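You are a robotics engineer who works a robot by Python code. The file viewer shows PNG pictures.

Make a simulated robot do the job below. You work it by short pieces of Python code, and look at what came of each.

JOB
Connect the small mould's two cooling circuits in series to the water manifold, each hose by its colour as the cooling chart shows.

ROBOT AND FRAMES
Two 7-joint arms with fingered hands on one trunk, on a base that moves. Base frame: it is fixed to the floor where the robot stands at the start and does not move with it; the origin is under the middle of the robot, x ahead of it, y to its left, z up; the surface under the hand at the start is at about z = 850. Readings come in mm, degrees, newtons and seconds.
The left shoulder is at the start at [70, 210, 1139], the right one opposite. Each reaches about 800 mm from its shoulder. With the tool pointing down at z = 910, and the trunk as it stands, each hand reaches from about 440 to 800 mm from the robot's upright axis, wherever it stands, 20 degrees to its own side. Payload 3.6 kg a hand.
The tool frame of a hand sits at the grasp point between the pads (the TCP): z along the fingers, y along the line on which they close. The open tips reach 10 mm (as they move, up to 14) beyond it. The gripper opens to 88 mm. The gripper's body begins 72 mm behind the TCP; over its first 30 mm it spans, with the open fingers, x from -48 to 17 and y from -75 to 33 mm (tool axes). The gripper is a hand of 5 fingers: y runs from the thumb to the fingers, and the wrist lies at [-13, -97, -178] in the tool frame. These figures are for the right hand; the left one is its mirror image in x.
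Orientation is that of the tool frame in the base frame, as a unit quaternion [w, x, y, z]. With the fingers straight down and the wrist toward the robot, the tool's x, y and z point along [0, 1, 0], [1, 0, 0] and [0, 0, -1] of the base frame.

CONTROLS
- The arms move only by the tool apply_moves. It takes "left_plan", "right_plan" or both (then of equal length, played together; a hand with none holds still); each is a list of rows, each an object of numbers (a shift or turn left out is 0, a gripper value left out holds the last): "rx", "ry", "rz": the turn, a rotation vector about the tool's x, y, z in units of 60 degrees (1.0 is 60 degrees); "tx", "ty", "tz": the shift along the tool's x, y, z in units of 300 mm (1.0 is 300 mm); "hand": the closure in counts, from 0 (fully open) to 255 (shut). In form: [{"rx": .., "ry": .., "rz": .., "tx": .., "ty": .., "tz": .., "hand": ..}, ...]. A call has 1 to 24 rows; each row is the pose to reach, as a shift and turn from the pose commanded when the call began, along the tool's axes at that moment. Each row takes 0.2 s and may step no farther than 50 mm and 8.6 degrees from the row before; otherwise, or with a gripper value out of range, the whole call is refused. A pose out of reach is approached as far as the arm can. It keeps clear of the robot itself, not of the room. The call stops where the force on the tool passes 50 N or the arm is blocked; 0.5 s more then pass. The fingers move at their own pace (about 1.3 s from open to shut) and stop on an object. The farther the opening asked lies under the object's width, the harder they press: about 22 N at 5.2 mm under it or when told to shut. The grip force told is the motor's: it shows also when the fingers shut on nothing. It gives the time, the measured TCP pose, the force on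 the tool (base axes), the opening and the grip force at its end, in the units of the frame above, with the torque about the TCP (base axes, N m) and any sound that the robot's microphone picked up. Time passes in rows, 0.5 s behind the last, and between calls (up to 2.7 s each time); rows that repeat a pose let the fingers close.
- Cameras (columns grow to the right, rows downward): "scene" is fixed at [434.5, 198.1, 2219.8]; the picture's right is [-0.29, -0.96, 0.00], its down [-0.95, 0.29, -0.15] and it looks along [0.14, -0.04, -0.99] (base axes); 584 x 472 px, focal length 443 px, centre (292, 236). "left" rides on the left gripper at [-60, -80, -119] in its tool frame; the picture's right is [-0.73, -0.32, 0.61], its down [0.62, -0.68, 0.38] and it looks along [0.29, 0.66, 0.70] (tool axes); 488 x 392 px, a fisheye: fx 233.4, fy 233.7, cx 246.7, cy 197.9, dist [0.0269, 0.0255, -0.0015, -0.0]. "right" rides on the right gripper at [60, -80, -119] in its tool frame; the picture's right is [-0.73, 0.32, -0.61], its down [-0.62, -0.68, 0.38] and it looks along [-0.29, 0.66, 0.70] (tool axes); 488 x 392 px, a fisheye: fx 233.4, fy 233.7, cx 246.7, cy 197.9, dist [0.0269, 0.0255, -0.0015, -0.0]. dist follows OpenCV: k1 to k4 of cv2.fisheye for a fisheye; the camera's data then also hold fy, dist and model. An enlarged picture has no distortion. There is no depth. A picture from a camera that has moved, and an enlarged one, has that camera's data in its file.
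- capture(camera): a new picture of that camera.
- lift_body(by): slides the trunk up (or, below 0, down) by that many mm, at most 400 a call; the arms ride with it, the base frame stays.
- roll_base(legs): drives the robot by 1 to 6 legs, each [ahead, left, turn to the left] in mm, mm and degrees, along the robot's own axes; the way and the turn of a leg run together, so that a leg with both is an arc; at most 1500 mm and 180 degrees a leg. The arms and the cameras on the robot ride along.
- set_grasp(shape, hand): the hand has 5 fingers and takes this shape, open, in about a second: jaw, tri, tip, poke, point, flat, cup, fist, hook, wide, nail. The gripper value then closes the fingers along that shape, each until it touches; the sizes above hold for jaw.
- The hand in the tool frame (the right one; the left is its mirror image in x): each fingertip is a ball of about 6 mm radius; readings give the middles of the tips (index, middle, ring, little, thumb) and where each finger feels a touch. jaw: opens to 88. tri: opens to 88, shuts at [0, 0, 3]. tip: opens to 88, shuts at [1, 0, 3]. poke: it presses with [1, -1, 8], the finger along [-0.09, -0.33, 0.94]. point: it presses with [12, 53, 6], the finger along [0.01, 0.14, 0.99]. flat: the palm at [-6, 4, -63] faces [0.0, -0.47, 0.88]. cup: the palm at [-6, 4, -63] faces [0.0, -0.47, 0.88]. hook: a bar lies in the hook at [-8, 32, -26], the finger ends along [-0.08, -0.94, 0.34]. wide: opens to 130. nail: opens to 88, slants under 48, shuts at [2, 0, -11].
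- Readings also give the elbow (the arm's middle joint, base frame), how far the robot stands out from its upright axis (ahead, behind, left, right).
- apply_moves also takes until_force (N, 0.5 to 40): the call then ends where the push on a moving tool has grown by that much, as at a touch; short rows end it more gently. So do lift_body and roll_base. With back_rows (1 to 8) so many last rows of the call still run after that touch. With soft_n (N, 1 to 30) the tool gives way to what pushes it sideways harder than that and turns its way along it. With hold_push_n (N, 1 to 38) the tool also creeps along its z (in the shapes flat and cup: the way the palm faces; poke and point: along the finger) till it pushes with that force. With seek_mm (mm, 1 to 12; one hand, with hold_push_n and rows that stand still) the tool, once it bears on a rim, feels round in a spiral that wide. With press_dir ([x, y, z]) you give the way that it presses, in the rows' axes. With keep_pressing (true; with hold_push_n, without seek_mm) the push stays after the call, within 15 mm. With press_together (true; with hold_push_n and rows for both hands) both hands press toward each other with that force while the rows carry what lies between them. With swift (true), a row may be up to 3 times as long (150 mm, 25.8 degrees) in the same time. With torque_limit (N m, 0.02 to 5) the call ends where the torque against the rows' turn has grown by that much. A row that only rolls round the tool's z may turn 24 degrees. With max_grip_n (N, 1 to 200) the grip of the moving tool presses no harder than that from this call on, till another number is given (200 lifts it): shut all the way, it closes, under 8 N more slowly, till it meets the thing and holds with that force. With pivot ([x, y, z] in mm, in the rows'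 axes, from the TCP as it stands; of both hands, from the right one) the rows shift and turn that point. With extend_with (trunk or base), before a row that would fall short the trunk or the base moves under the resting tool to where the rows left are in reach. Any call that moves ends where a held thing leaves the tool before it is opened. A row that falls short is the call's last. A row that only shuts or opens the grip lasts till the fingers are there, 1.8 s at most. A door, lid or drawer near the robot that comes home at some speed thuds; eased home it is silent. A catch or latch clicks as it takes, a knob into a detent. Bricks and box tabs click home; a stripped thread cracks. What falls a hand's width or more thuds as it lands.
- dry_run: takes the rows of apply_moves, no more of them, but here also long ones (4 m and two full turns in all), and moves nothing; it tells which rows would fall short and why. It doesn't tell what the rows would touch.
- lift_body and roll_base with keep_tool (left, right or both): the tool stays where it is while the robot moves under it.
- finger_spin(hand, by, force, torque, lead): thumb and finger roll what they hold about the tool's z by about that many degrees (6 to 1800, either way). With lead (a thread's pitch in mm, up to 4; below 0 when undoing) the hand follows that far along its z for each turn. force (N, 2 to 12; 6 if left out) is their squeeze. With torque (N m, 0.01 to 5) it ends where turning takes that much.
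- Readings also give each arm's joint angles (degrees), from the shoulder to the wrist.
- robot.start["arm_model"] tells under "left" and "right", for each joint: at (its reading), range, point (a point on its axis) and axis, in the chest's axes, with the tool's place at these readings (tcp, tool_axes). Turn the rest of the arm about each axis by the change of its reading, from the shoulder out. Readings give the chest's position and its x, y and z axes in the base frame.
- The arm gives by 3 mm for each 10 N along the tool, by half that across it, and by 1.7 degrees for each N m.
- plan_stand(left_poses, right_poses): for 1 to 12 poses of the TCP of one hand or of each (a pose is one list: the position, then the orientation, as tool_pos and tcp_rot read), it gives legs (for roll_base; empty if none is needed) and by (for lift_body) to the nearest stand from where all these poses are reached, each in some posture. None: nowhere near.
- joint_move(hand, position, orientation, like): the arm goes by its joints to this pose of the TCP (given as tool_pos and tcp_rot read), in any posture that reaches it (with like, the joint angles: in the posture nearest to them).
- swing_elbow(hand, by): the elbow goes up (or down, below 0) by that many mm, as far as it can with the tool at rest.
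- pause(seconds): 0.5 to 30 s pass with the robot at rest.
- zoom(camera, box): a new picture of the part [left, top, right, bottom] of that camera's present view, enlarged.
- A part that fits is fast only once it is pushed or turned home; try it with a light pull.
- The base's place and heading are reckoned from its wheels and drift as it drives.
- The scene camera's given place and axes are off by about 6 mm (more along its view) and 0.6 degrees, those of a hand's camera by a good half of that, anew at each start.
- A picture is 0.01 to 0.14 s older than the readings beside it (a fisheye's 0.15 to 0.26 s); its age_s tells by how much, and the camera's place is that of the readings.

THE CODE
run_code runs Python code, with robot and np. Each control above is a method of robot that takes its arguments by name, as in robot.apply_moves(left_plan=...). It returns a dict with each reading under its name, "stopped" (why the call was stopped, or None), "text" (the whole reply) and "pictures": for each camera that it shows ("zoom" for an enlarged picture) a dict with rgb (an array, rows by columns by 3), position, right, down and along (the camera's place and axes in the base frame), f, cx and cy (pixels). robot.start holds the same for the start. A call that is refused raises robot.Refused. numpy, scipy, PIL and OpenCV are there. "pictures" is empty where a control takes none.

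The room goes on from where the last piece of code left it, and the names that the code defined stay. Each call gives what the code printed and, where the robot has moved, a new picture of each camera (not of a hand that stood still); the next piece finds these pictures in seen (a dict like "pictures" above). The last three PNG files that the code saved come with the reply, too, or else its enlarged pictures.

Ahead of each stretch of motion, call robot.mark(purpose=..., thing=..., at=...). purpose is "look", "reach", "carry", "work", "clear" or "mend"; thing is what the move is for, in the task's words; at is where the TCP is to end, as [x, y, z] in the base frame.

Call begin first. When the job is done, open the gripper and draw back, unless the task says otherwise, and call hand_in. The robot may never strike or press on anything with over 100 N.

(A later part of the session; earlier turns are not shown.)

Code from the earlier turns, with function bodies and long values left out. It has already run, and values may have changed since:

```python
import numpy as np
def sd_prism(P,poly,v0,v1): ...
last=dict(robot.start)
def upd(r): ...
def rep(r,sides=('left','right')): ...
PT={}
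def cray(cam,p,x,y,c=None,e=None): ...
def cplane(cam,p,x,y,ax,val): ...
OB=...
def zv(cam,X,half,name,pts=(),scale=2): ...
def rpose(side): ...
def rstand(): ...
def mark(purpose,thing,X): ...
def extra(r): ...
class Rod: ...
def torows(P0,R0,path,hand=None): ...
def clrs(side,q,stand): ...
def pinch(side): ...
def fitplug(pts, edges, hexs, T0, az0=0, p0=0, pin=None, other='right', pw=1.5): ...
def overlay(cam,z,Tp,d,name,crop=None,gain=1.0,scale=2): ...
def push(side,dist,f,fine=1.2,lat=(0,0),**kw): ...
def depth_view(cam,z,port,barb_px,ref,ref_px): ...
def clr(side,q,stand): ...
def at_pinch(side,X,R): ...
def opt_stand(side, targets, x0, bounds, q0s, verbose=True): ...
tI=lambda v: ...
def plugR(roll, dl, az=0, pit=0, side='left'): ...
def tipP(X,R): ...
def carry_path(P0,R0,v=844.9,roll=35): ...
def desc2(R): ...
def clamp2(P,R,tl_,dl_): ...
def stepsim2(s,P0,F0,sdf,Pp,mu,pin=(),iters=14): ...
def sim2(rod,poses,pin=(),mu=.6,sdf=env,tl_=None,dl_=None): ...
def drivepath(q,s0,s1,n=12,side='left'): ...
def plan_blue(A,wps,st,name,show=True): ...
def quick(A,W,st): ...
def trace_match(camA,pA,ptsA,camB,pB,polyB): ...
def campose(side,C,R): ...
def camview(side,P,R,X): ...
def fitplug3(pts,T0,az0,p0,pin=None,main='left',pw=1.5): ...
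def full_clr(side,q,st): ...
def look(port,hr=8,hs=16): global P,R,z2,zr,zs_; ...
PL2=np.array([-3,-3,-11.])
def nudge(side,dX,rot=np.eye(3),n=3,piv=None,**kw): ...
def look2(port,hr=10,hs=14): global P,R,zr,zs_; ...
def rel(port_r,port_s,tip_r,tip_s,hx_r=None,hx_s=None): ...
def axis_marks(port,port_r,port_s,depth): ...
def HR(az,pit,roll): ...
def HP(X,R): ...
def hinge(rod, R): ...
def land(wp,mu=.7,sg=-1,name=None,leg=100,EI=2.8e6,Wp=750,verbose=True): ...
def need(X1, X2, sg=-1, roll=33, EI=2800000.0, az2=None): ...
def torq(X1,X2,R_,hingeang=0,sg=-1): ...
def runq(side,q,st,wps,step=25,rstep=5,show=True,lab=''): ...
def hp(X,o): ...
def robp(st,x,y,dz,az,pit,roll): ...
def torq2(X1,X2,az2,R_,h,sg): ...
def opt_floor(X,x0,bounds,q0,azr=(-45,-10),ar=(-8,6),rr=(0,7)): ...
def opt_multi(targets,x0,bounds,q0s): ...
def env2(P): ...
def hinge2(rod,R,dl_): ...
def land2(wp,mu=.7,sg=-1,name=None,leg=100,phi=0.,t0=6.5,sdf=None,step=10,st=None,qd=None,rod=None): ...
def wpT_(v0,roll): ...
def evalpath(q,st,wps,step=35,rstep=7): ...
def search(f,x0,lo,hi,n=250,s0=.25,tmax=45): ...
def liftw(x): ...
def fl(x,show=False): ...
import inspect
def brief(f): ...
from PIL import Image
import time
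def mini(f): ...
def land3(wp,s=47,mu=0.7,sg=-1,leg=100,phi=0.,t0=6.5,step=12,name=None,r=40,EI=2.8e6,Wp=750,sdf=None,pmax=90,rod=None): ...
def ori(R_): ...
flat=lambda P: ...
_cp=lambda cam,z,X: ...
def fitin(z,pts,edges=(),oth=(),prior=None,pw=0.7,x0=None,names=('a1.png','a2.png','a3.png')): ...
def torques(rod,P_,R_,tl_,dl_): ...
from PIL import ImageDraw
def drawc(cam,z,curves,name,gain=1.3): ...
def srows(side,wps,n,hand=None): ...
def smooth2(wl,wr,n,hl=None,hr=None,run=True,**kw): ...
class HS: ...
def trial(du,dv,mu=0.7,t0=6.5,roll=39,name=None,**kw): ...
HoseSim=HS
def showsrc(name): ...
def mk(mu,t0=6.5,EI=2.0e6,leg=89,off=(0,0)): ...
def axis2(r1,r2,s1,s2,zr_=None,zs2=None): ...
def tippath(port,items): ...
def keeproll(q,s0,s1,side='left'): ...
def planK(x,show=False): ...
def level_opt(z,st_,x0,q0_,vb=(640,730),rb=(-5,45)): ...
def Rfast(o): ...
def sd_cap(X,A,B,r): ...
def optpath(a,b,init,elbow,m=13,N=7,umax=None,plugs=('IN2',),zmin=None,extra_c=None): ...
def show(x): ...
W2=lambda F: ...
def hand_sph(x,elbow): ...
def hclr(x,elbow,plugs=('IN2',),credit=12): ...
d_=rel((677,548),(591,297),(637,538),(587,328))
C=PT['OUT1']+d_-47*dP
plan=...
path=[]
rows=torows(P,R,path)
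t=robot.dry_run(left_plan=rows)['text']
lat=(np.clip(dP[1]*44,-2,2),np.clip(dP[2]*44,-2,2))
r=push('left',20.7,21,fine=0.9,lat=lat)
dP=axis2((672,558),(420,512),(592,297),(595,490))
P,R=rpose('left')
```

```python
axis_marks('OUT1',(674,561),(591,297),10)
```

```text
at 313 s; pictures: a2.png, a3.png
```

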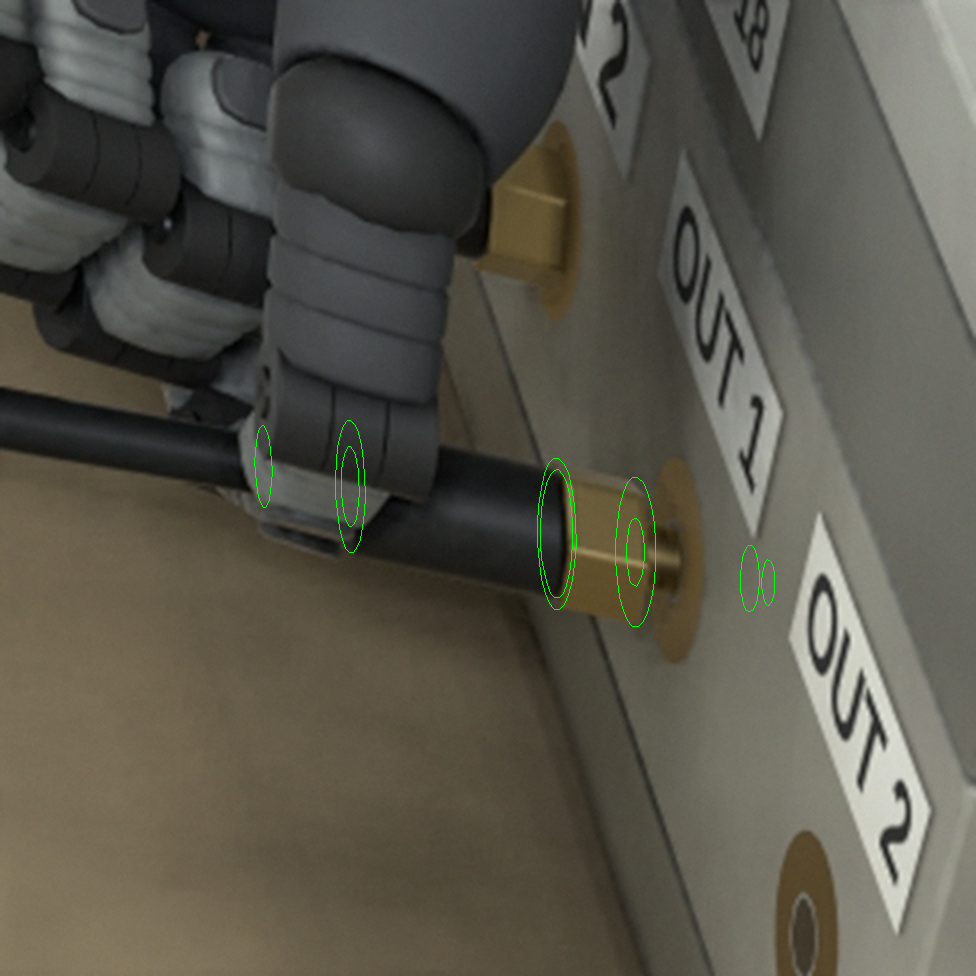

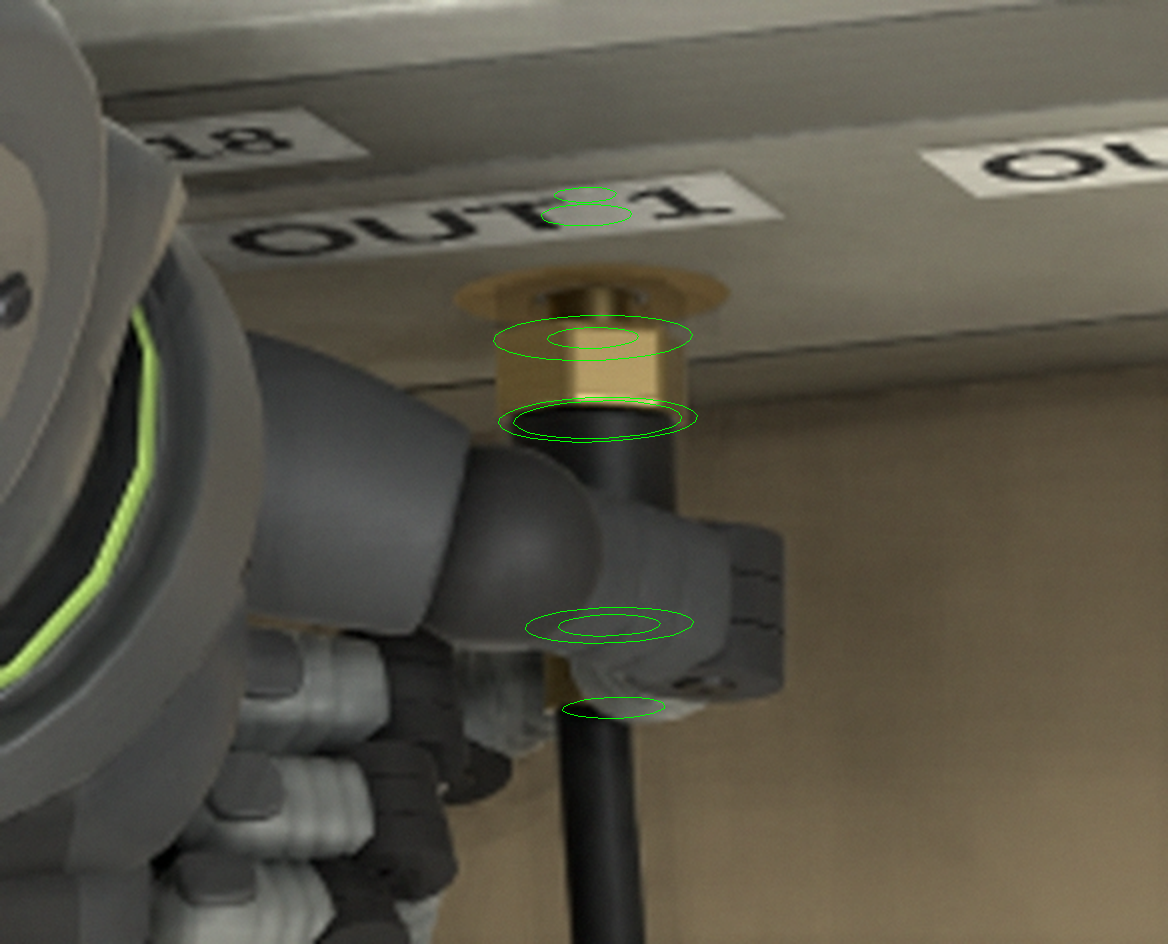

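```python
r=push('left',4.5,8,fine=0.75,lat=(-1.8,0.7))
print(last['left_fingertips']); look2('OUT1',hr=11)
```

```text
t 314.7 stopped None stand [ 219.41  470.26  -52.76 1390.  ]
left P [709.   697.36 888.8 ] F [-21.42  -0.44  -1.5 ] w 2.9 g 6.6 q [25.0, 94.0, -108.9, 94.0, 112.0, -10.1, 125.4]
 tip [749.85 699.96 883.3 ] ['left_touch: [[-4.2, 6.2, -9.5], -, -, -, [-1.1, -8.2, -11.9]]', 'heard: snap']
[[-3.8, 6.7, -9.4], [7.1, -2.0, -49.2], [20.4, -4.0, -53.9], [31.4, -3.0, -59.3], [2.1, -9.8, -11.4]]
at 315 s; pictures: scene, left, a2.png, a3.png
```

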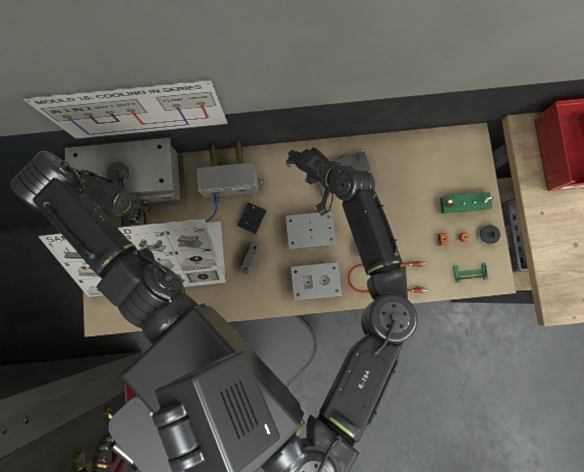

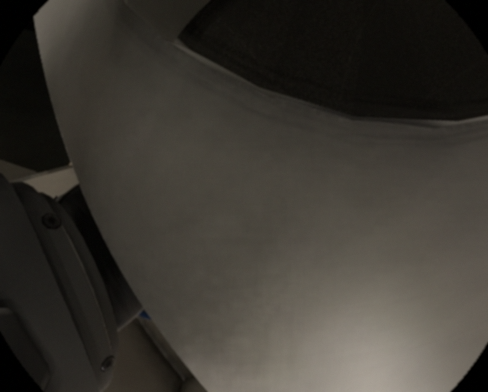

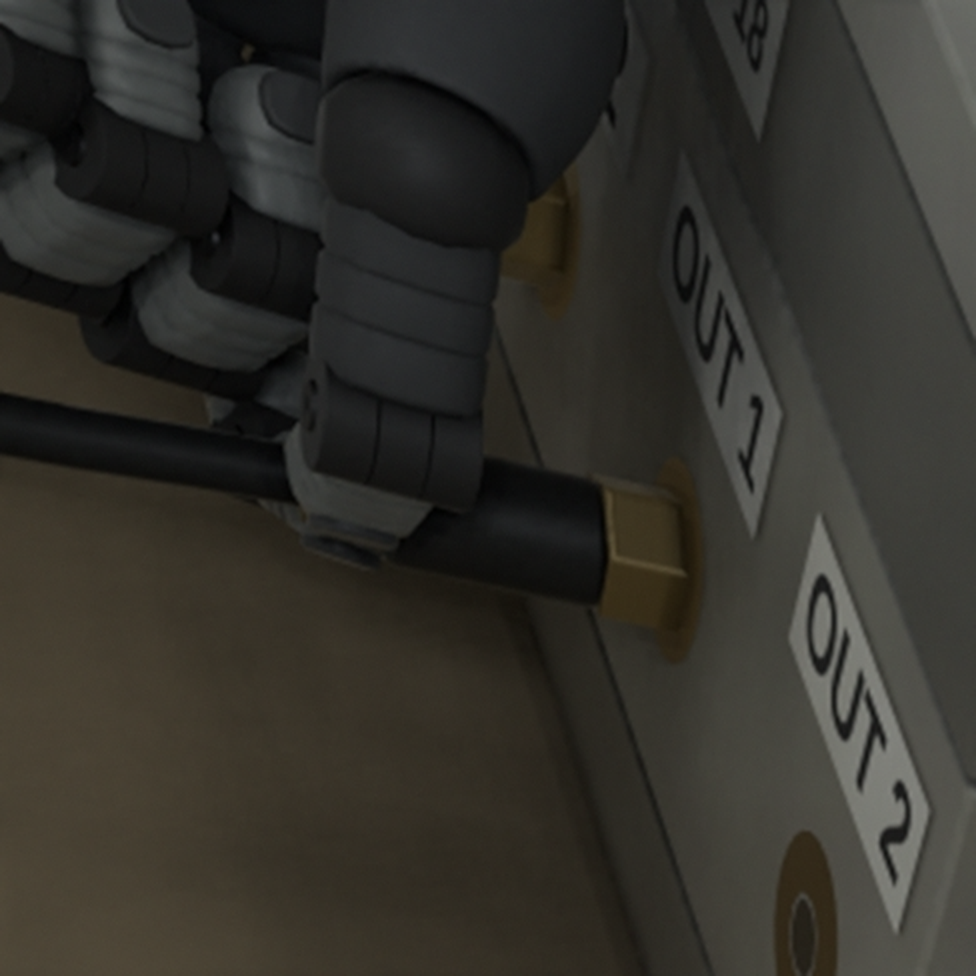

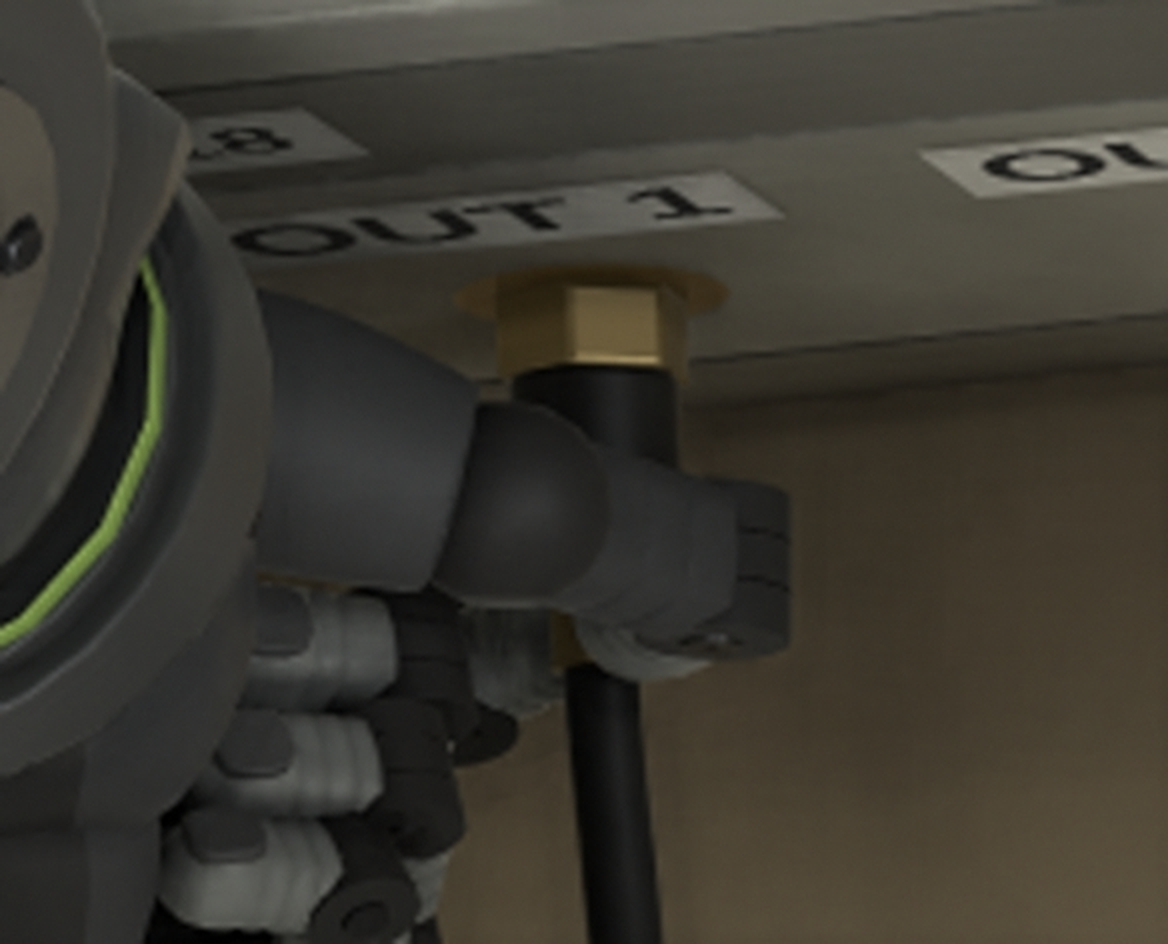

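```python
P,R=rpose('left'); mark('work','black hose plug in OUT 1, pull check',P-[6,0,0])
r=push('left',-16.5,27,fine=2.4)
print(last['left_fingertips']); look2('OUT1',hr=11)
zs=zv('scene',np.array([560,180,870.]),150,'a1.png')
```

```text
t 316.8 stopped None stand [ 225.26  470.59  -52.78 1389.8 ]
left P [706.27 695.7  889.4 ] F [7.84 0.01 0.  ] w 2.2 g 6.9 q [22.4, 94.6, -107.3, 96.4, 101.5, -8.0, 135.7]
 tip [747.17 698.02 884.11] ['left_touch: [[-2.8, 2.9, -9.3], -, -, -, [-1.9, -6.8, -12.2]]']
[[-3.1, 4.6, -10.0], [6.9, -1.7, -48.1], [20.4, -4.0, -53.9], [31.0, -4.9, -58.7], [-1.4, -10.8, -11.2]]
at 317 s; pictures: scene, right, left, a2.png, a3.png, a1.png
```

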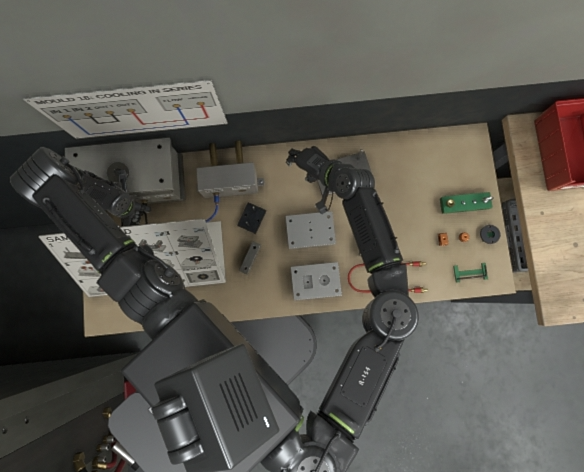

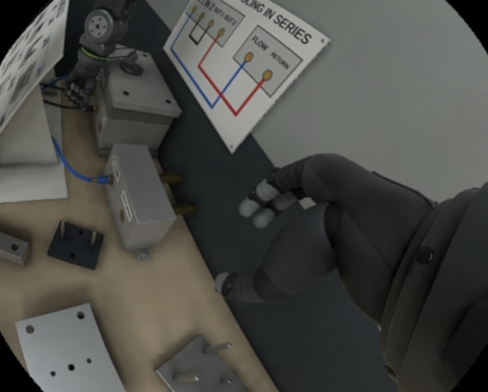

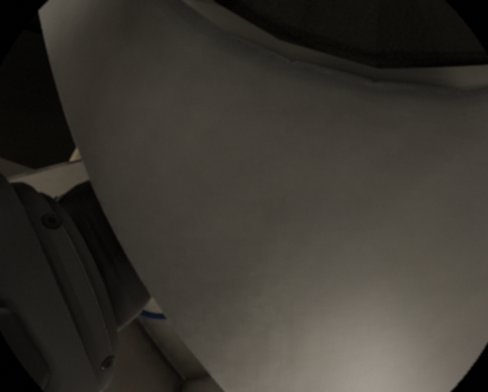

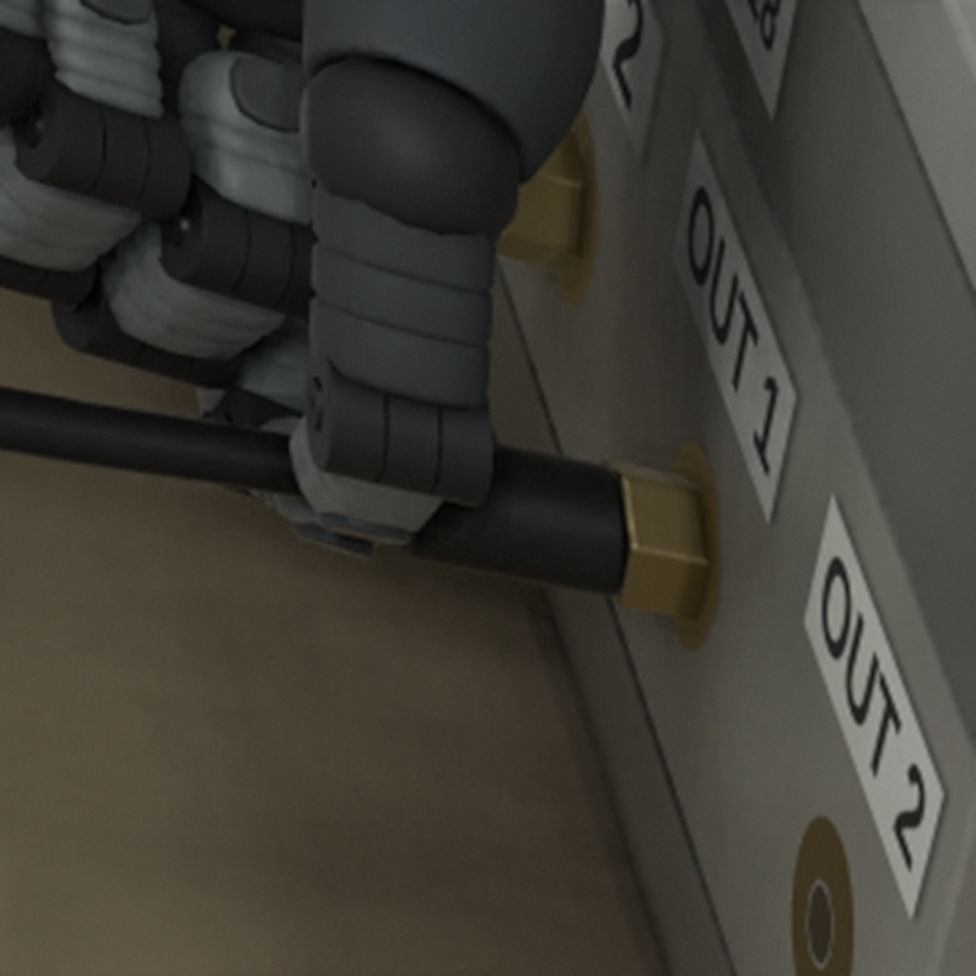

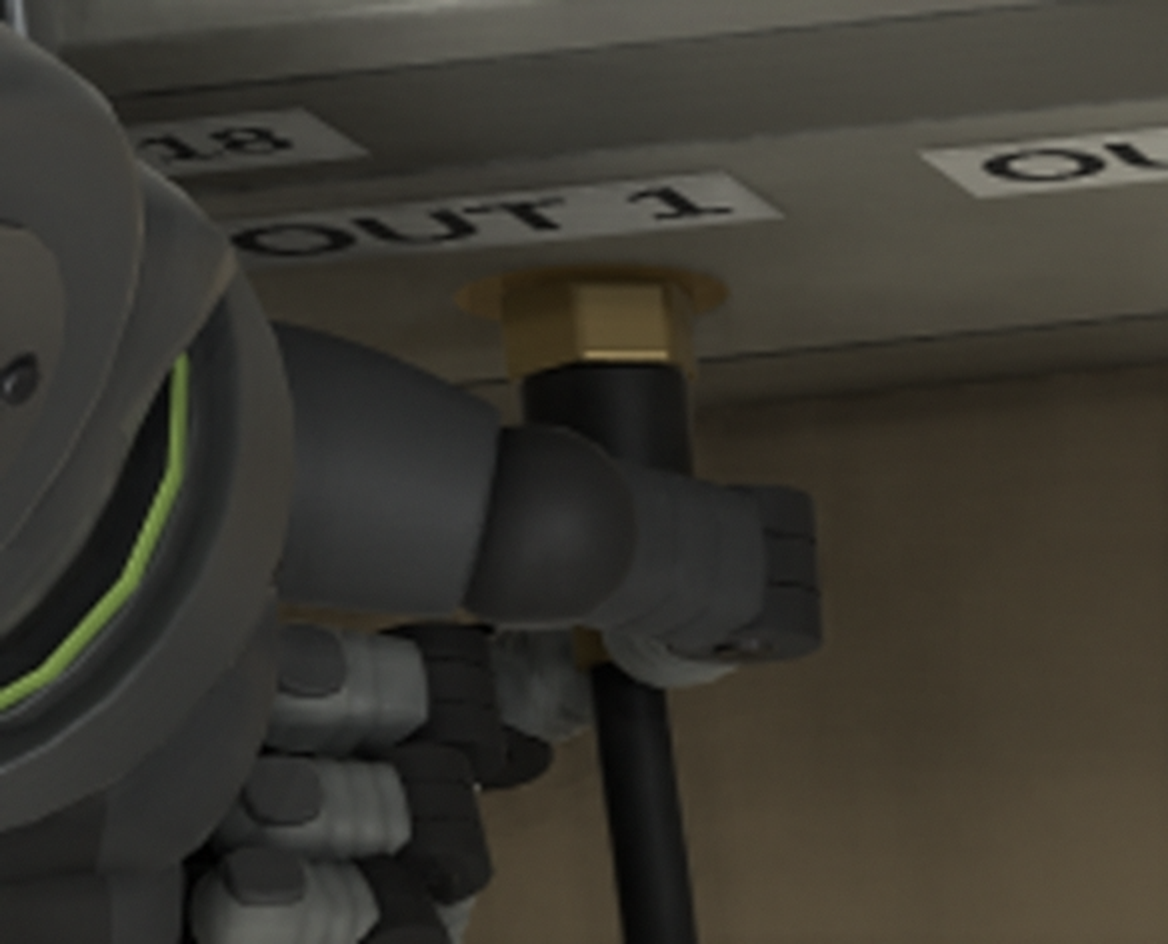

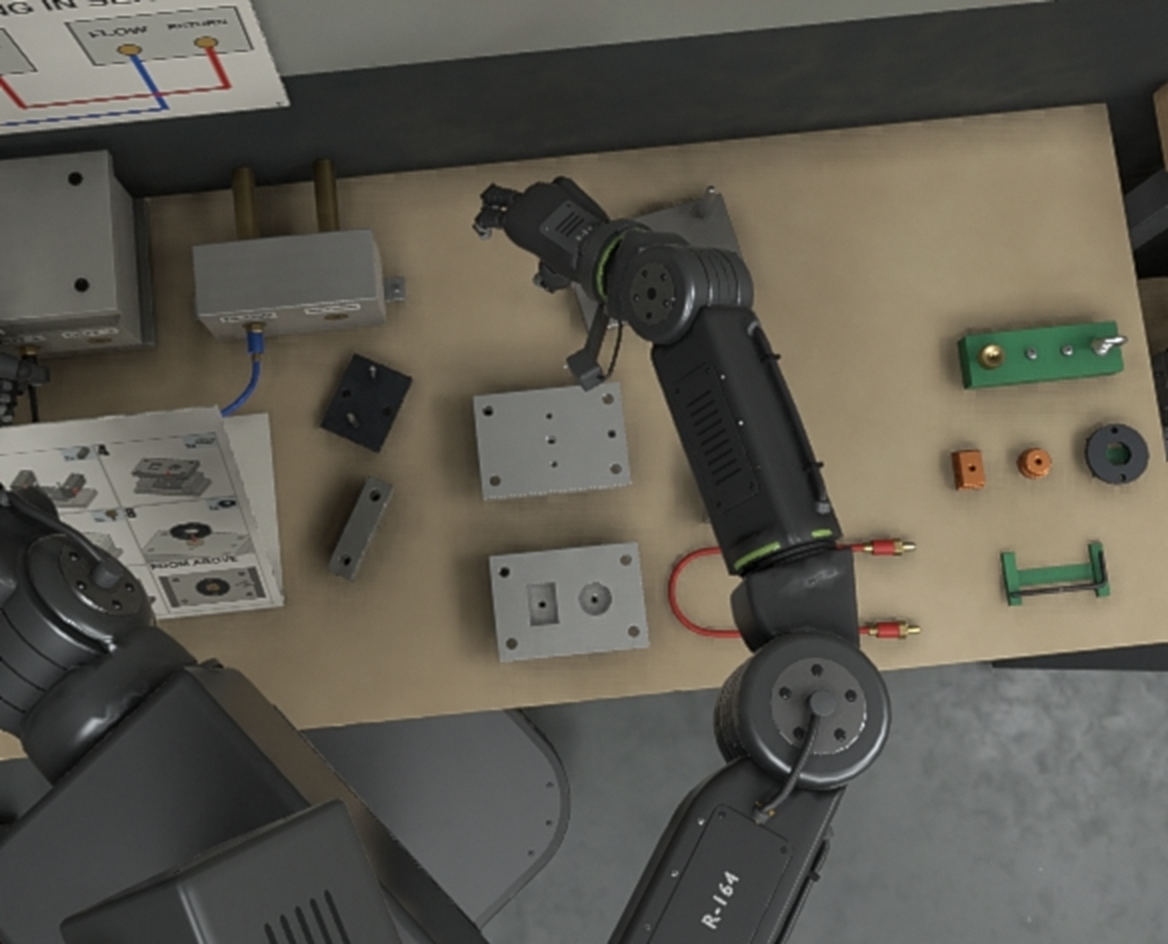

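```python
def S2(z,x,y,zz): return cplane('scene',z,x/2,y/2,2,zz).round(1)
print('apex',S2(zs,673,592,854),'r1',S2(zs,914,546,859),S2(zs,863,548,859),'r2',S2(zs,919,630,859),S2(zs,869,630,859))
zc=zv('scene',np.array([640,450,870.]),48,'a1.png')
zR=zv('right',np.array([640,450,870.]),70,'a2.png')
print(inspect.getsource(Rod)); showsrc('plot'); print(OB.keys())
```

```text
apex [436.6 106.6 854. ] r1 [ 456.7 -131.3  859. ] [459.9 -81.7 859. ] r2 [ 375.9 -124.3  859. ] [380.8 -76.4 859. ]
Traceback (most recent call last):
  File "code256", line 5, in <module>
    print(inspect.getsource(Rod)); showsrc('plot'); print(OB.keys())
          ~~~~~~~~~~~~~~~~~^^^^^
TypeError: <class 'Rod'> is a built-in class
at 317 s; pictures: a1.png, a2.png
```

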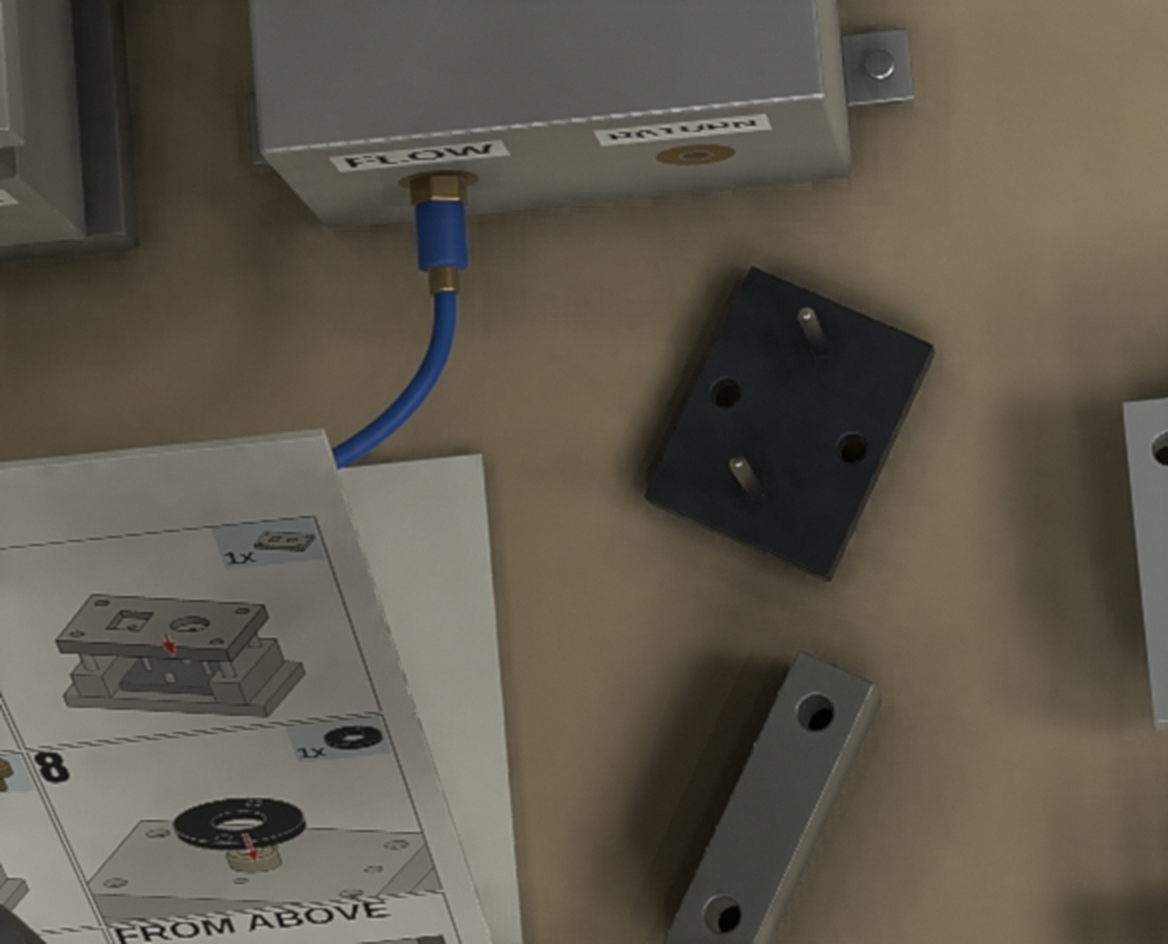

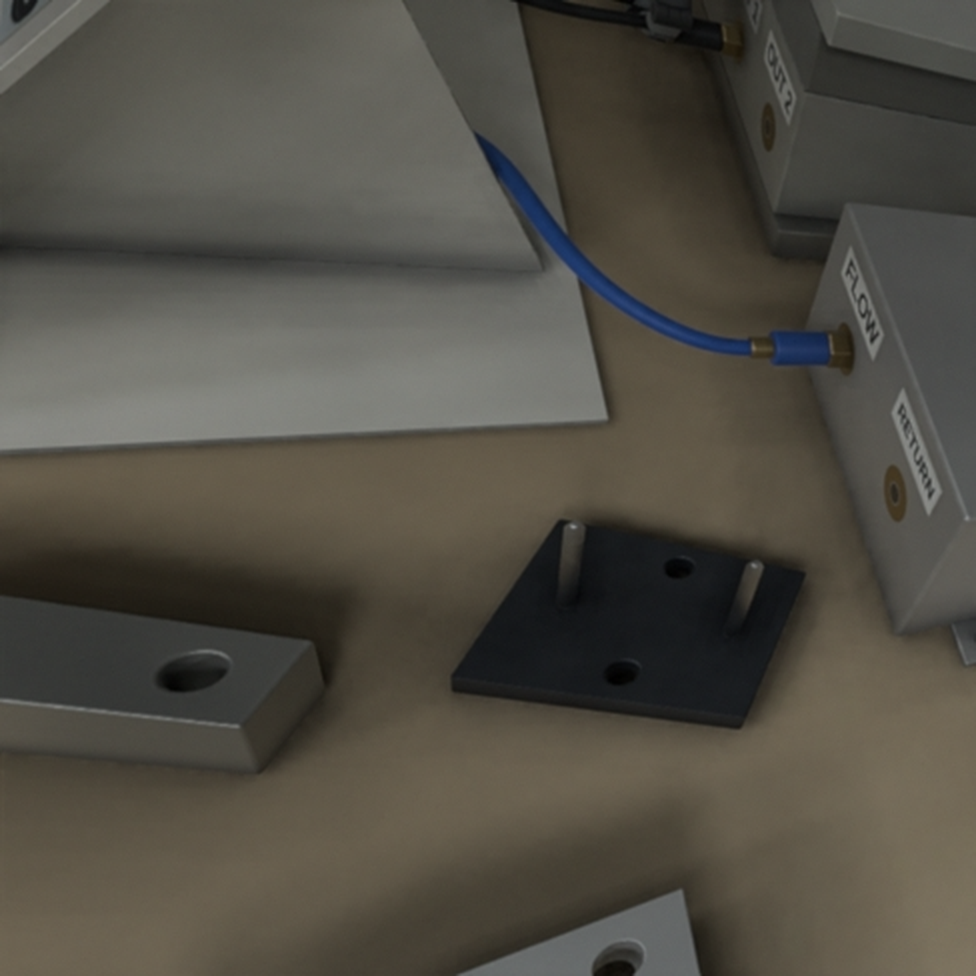

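```python
print([S2(zc,*p,861) for p in ((752,268),(934,346),(830,578),(646,494))],[S2(zc,*p,887) for p in ((802,652),(878,686))],S2(zc,482,455,853))
for p in ((745,348),(700,340),(640,312),(590,278),(540,225),(480,140)): print(cray('right',zR,p[0]/2,p[1]/2)[0].round() if False else '',[cplane('right',zR,p[0]/2,p[1]/2,2,zz).round() for zz in (870,885,899)])
print([S2(zc,*p,893) for p in ((445,330),(425,390),(380,440),(340,455))])
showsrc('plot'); print(OB.keys())
GR1=np.array([460.2,-86.0,858.5])
tg=[(GR1,(-105,-85),(-5,8),(-3,4)),(np.array([681,634.8,899.5]),(-4,6),(-10,0),(0,42)),(np.array([700,634.8,899.5]),(-4,6),(-6,0),(0,42)),(np.array([690,404.7,899.5]),(-4,6),(-6,3),(38,50)),(np.array([675,435,858.]),(-25,0),(-5,10),(0,8))]
q1=np.array([60,-10,-90,40,60,-60,100.]); qb=np.array([40,85,-110,90,100,-35,110.]); qc=np.array([60,60,-110,90,100,-35,100.]); qd=np.array([50,50,-100,90,60,-60,150.])
t=time.time()
sR,psR=opt_multi(tg,(200,350,-40,1370),[(100,225),(200,520),(-60,-15),(1300,1400)],[q1,qb,qb,qc,qd]); print(time.time()-t)
```

```text
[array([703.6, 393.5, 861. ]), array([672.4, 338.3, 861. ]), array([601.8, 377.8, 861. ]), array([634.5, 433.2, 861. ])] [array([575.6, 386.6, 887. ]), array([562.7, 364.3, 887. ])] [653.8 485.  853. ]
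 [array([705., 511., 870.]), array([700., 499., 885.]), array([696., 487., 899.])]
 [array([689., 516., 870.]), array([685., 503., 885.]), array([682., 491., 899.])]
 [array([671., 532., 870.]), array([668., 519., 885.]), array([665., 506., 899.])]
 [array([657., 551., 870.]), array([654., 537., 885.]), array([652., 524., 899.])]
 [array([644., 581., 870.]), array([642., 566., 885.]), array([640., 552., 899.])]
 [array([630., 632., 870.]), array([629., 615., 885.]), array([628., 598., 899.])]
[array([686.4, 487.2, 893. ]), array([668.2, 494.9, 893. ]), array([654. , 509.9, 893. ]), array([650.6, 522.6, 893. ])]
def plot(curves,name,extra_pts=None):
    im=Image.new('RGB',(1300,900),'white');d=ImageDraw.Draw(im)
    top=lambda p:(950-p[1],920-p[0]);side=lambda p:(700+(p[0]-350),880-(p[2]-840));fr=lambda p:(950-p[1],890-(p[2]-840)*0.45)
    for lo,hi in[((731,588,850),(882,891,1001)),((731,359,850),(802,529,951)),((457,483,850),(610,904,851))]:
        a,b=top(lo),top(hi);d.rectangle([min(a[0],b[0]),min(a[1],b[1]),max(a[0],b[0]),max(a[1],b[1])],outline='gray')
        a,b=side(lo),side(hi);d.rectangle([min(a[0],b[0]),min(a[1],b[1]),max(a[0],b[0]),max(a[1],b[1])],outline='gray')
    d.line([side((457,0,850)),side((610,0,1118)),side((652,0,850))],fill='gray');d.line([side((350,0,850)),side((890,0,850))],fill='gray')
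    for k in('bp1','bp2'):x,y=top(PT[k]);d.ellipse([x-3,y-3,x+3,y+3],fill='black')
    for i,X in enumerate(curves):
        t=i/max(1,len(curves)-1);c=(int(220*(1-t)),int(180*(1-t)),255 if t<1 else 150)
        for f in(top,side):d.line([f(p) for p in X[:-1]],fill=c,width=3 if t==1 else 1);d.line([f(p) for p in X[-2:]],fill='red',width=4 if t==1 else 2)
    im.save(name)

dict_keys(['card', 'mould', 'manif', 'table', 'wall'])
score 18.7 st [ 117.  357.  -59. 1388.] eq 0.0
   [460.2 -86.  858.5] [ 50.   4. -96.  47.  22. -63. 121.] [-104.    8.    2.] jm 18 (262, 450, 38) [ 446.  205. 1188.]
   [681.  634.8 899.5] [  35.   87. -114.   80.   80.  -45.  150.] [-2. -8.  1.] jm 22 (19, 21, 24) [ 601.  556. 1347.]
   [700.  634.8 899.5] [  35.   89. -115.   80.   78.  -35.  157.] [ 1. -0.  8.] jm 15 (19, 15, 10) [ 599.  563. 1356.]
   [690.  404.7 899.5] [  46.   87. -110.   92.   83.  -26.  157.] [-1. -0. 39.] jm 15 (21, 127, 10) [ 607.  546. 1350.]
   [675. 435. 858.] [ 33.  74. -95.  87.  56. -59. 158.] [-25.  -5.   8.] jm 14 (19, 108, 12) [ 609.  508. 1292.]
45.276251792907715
at 317 s; pictures: none, as the robot has not moved
```

```python
BLUE=np.array([(732,484.5,899),(697,484.5,899),(680,490,895),(662,505,890),(648,535,886),(638,575,882),(622,620,872),(600,660,862)],float)
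def sd_poly(X,pl,r):
    A=pl[:-1][None]; D=(pl[1:]-pl[:-1])[None]; t=np.clip(((X[:,None]-A)*D).sum(2)/(D*D).sum(2),0,1); return np.linalg.norm(X[:,None]-A-t[...,None]*D,axis=2).min(1)-r
def sd_pins(X,r=6.): return np.minimum(*[sd_cap(X,(PT[k][0],PT[k][1],850),(PT[k][0],PT[k][1],911),r) for k in ('bp1','bp2')])
def env3(X): return np.minimum(np.minimum(env2(X),sd_pins(X)),np.minimum(sd_poly(X,BLUE,5.5),sd_cap(X,(732,484.5,899),(708,484.5,899),8)))
def plot2(curves,name):
    im=Image.new('RGB',(1400,900),'white');d=ImageDraw.Draw(im); k=1.6
    top=lambda p:((760-p[1])*k,(900-p[0])*k); side=lambda p:(850+(p[0]-400)*1.1,890-(p[2]-840)*1.1)
    for lo,hi in[((731,588,850),(882,760,1001)),((731,359,850),(802,529,951)),((457,484,850),(654,760,851)),((457,560,850),(640,576,851)),((544,230,850),(645,282,894))]:
        d.polygon([top((a,b)) for a,b in((lo[0],lo[1]),(hi[0],lo[1]),(hi[0],hi[1]),(lo[0],hi[1]))],outline='gray')
        a,b=side(lo),side(hi);d.rectangle([min(a[0],b[0]),min(a[1],b[1]),max(a[0],b[0]),max(a[1],b[1])],outline='gray')
    d.polygon([top(p) for p in((703.6,393.5),(672.4,338.3),(601.8,377.8),(634.5,433.2))],outline='black'); d.polygon([top(p) for p in((575.6,386.6),(562.7,364.3),(477,413),(490,436))],outline='black')
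    d.line([top(p) for p in BLUE],fill='deepskyblue',width=3)
    d.line([side((457,0,850)),side((610,0,1118)),side((582,0,1057)),side((640,0,850))],fill='gray')
    for kk in('bp1','bp2'):x,y=top(PT[kk]);d.ellipse([x-4,y-4,x+4,y+4],fill='black'); d.line([side((PT[kk][0],0,850)),side((PT[kk][0],0,915))],fill='black')
    for i,X in enumerate(curves):
        t=i/max(1,len(curves)-1);c=(int(220*(1-t)),int(180*(1-t)),255 if t<1 else 150)
        for f in(top,side):d.line([f(p) for p in X[:-1]],fill=c,width=3 if t==1 else 1);d.line([f(p) for p in X[-2:]],fill='red',width=4 if t==1 else 2)
    im.save(name)
def redsim(wp,mu=0.3,name=None,t0=6.0,step=16,off=(0,0)):
    h=HoseSim(leg=146,mu=mu,t0=t0,sdf=env3); o=np.array([*off,0.]); wp=[(np.array(X,float)+o*(1 if i<2 else 0.5 if i==2 else 0),a) for i,(X,a) in enumerate(wp)]
    h.start(*hp(*wp[0])); hang=h.Pp[-1].copy(); h.run(wp[1:],step=step); [h.step(h.P,h.R) for _ in range(3)]
    print('hang',hang.round(),h.rp(),'pin min',round(min(sd_pins(x,2.5).min()-3.3 for x in h.out),1))
    if name: plot2(h.out[::4]+[h.out[-1]],name)
    return h
wR=[((730,450,1330),(0,64,20)),((730,450,1300),(0,64,22)),((715,455,1220),(5,52,28)),((700,460,1130),(8,35,32)),((692,475,1040),(5,15,30)),((690,520,980),(0,3,25)),((684,590,940),(0,-3,15)),((680,635,901),(0,-6,8))]
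t=time.time(); h=redsim(wR,name='a1.png'); print(time.time()-t)
```

```text
hang [711. 445. 872.] tilt 7 (az -4 pit -6) phi -1 yaw -4 free barb [661. 456. 856.] az -45 pin min 33.3
5.803889036178589
at 317 s; pictures: a1.png
```

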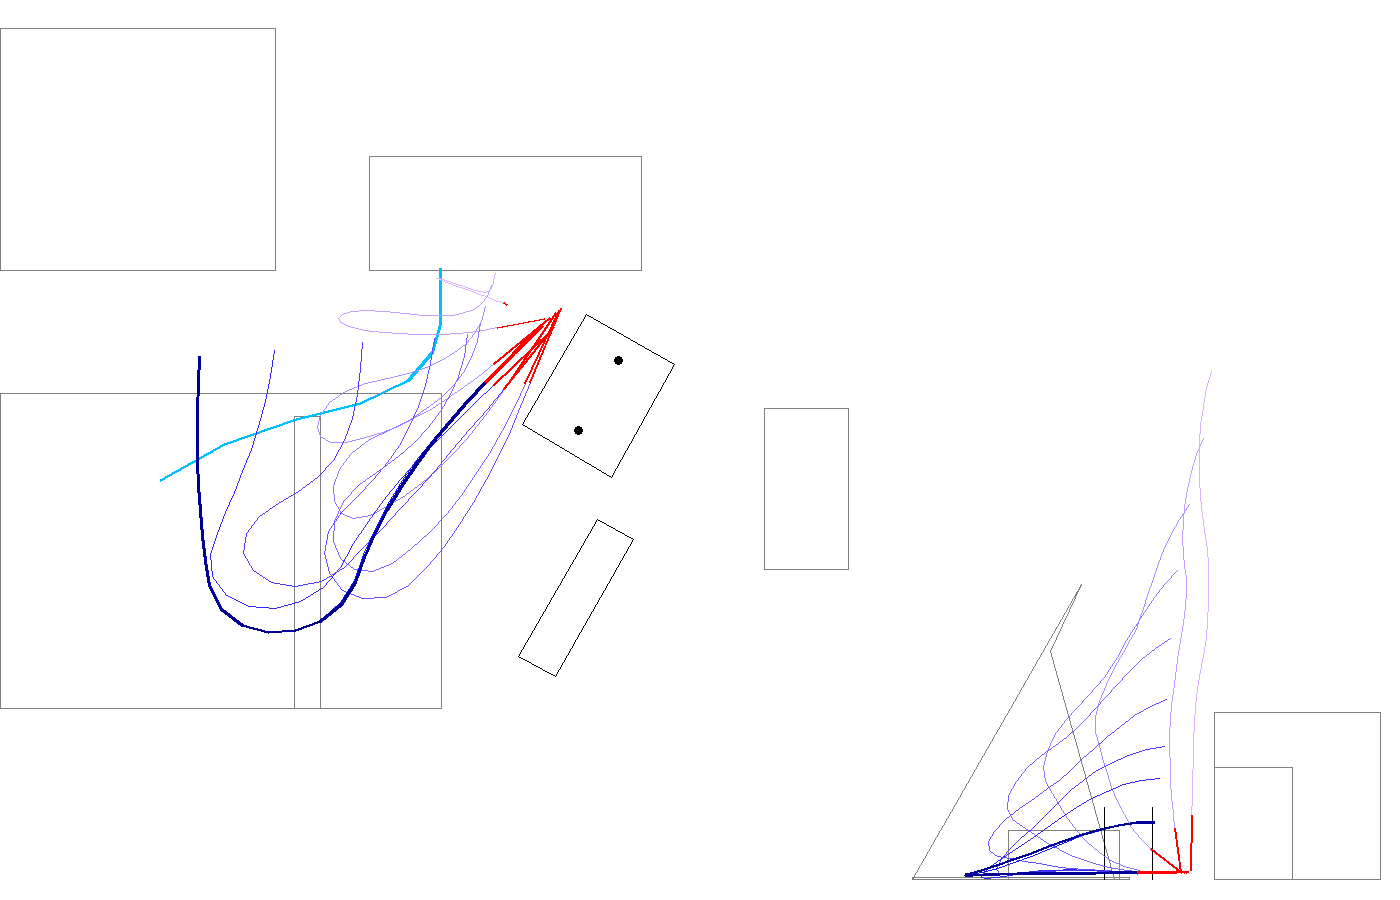

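```python
def env3(X):
    rib=sd_prism(X,[(457,800),(560,1030),(582,1057),(654,800)],556,584)
    return np.minimum(np.minimum(np.minimum(env2(X),rib),sd_pins(X)),np.minimum(sd_poly(X,BLUE,5.5),sd_cap(X,(732,484.5,899),(708,484.5,899),8)))
t=time.time(); h=redsim(wR,name='a1.png',step=10); h.insert(PT['OUT2']); [h.step(h.P,h.R,True) for _ in range(5)]; print(h.rp()); plot2(h.out[::6]+[h.out[-1]],'a1.png'); print(time.time()-t)
```

```text
hang [711. 445. 872.] tilt 48 (az -9 pit -47) phi -42 yaw -1 free barb [688. 454. 856.] az -39 pin min 35.9
code203:39: RuntimeWarning: invalid value encountered in arccos
  return f"tilt {np.degrees(np.arccos(d[0])):.0f} (az {np.degrees(np.arctan2(d[1],d[0])):.0f} pit {np.degrees(np.arcsin(d[2])):.0f}) phi {s.phi:.0f} yaw {s.yaw:.0f} free barb {s.Pp[-2].round()} az {np.degrees(np.arctan2(e[1],e[0])):.0f}"
tilt nan (az -0 pit -0) phi 6 yaw -1 free barb [693. 451. 854.] az -47
14.79666781425476
at 317 s; pictures: a1.png
```

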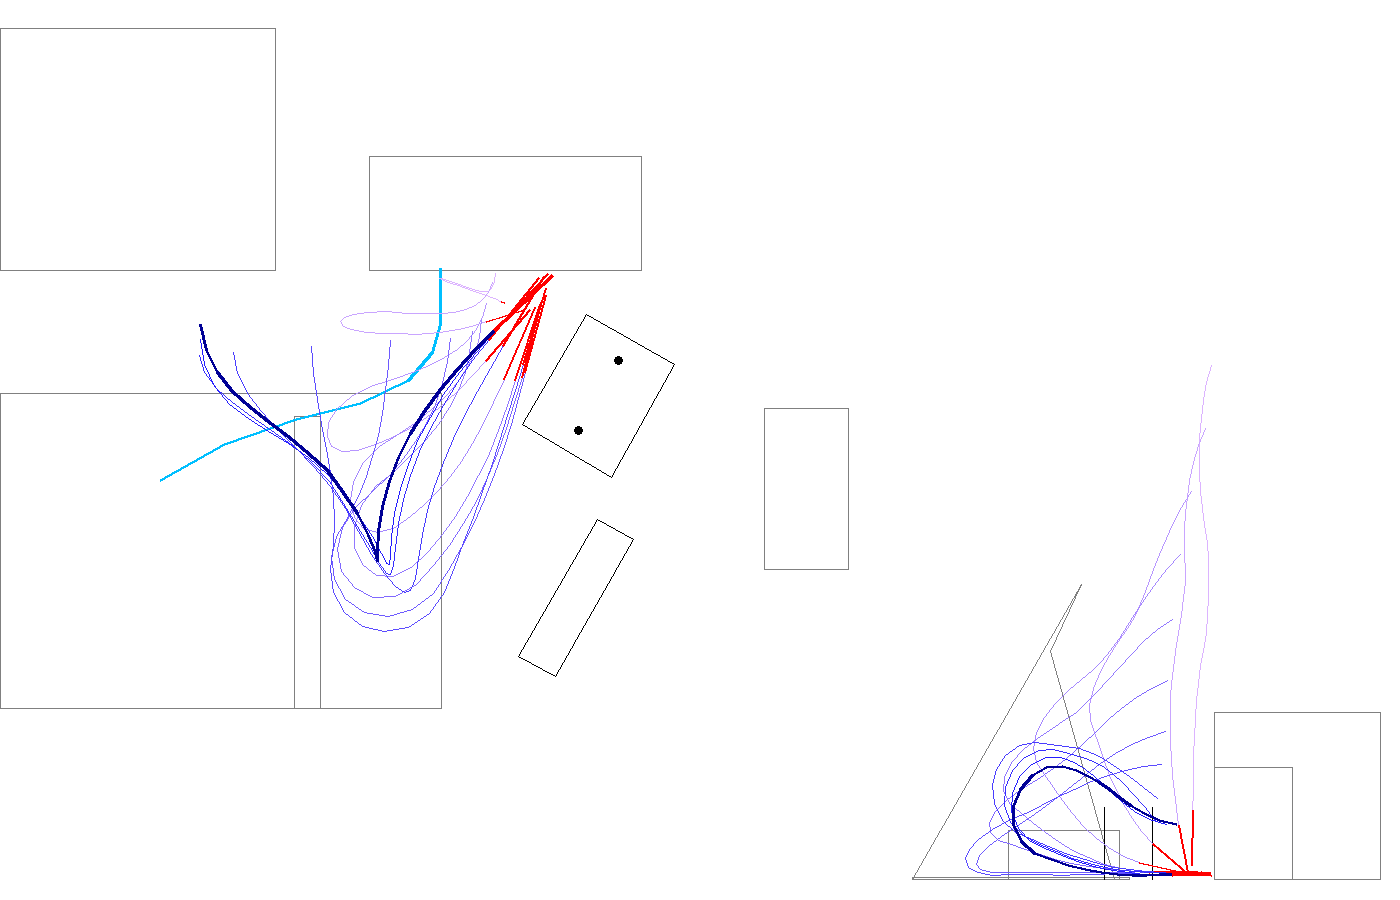

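```python
def redsim(wp,mu=0.3,name=None,t0=6.0,step=16,off=(0,0),sg=1,ins='RET'):
    h=HoseSim(leg=146,mu=mu,t0=t0,sdf=env3,sg=sg); o=np.array([*off,0.]); wp=[(np.array(X,float)+o*(1 if i<2 else 0.5 if i==2 else 0),a) for i,(X,a) in enumerate(wp)]
    h.start(*hp(*wp[0])); hang=h.Pp[-1].copy(); h.run(wp[1:],step=step); [h.step(h.P,h.R) for _ in range(3)]; a=h.rp()
    h.insert(PT[ins]); [h.step(h.P,h.R,True) for _ in range(3)]; e=h.Pp[-1]-h.Pp[-2]
    print('mu',mu,'hang',hang.round(),a,'| after',h.Pp[-2].round(),round(np.degrees(np.arctan2(e[1],e[0]))),'pin min',round(min(sd_pins(x,2.5).min()-3.3 for x in h.out),1))
    if name: plot2(h.out[::4]+[h.out[-1]],name)
    return h
wB=[((680,460,1330),(0,64,10)),((680,460,1300),(0,64,10)),((676,448,1220),(0,52,18)),((676,430,1130),(0,35,28)),((680,414,1040),(0,15,36)),((680,408,960),(0,0,42)),((680,404.7,901),(0,-5,42))]
t=time.time(); h=redsim(wB,name='a1.png'); h2=redsim(wB,mu=0.6,name='a2.png'); print(time.time()-t)
```

```text
mu 0.3 hang [666. 472. 873.] tilt 4 (az -2 pit -3) phi 0 yaw -2 free barb [636. 493. 856.] az 18 | after [632. 495. 856.] 14 pin min 1.7
mu 0.6 hang [666. 472. 873.] tilt 6 (az 1 pit -6) phi 0 yaw 2 free barb [643. 457. 856.] az 55 | after [645. 457. 856.] 55 pin min 3.8
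15.301831007003784
at 317 s; pictures: a1.png, a2.png
```

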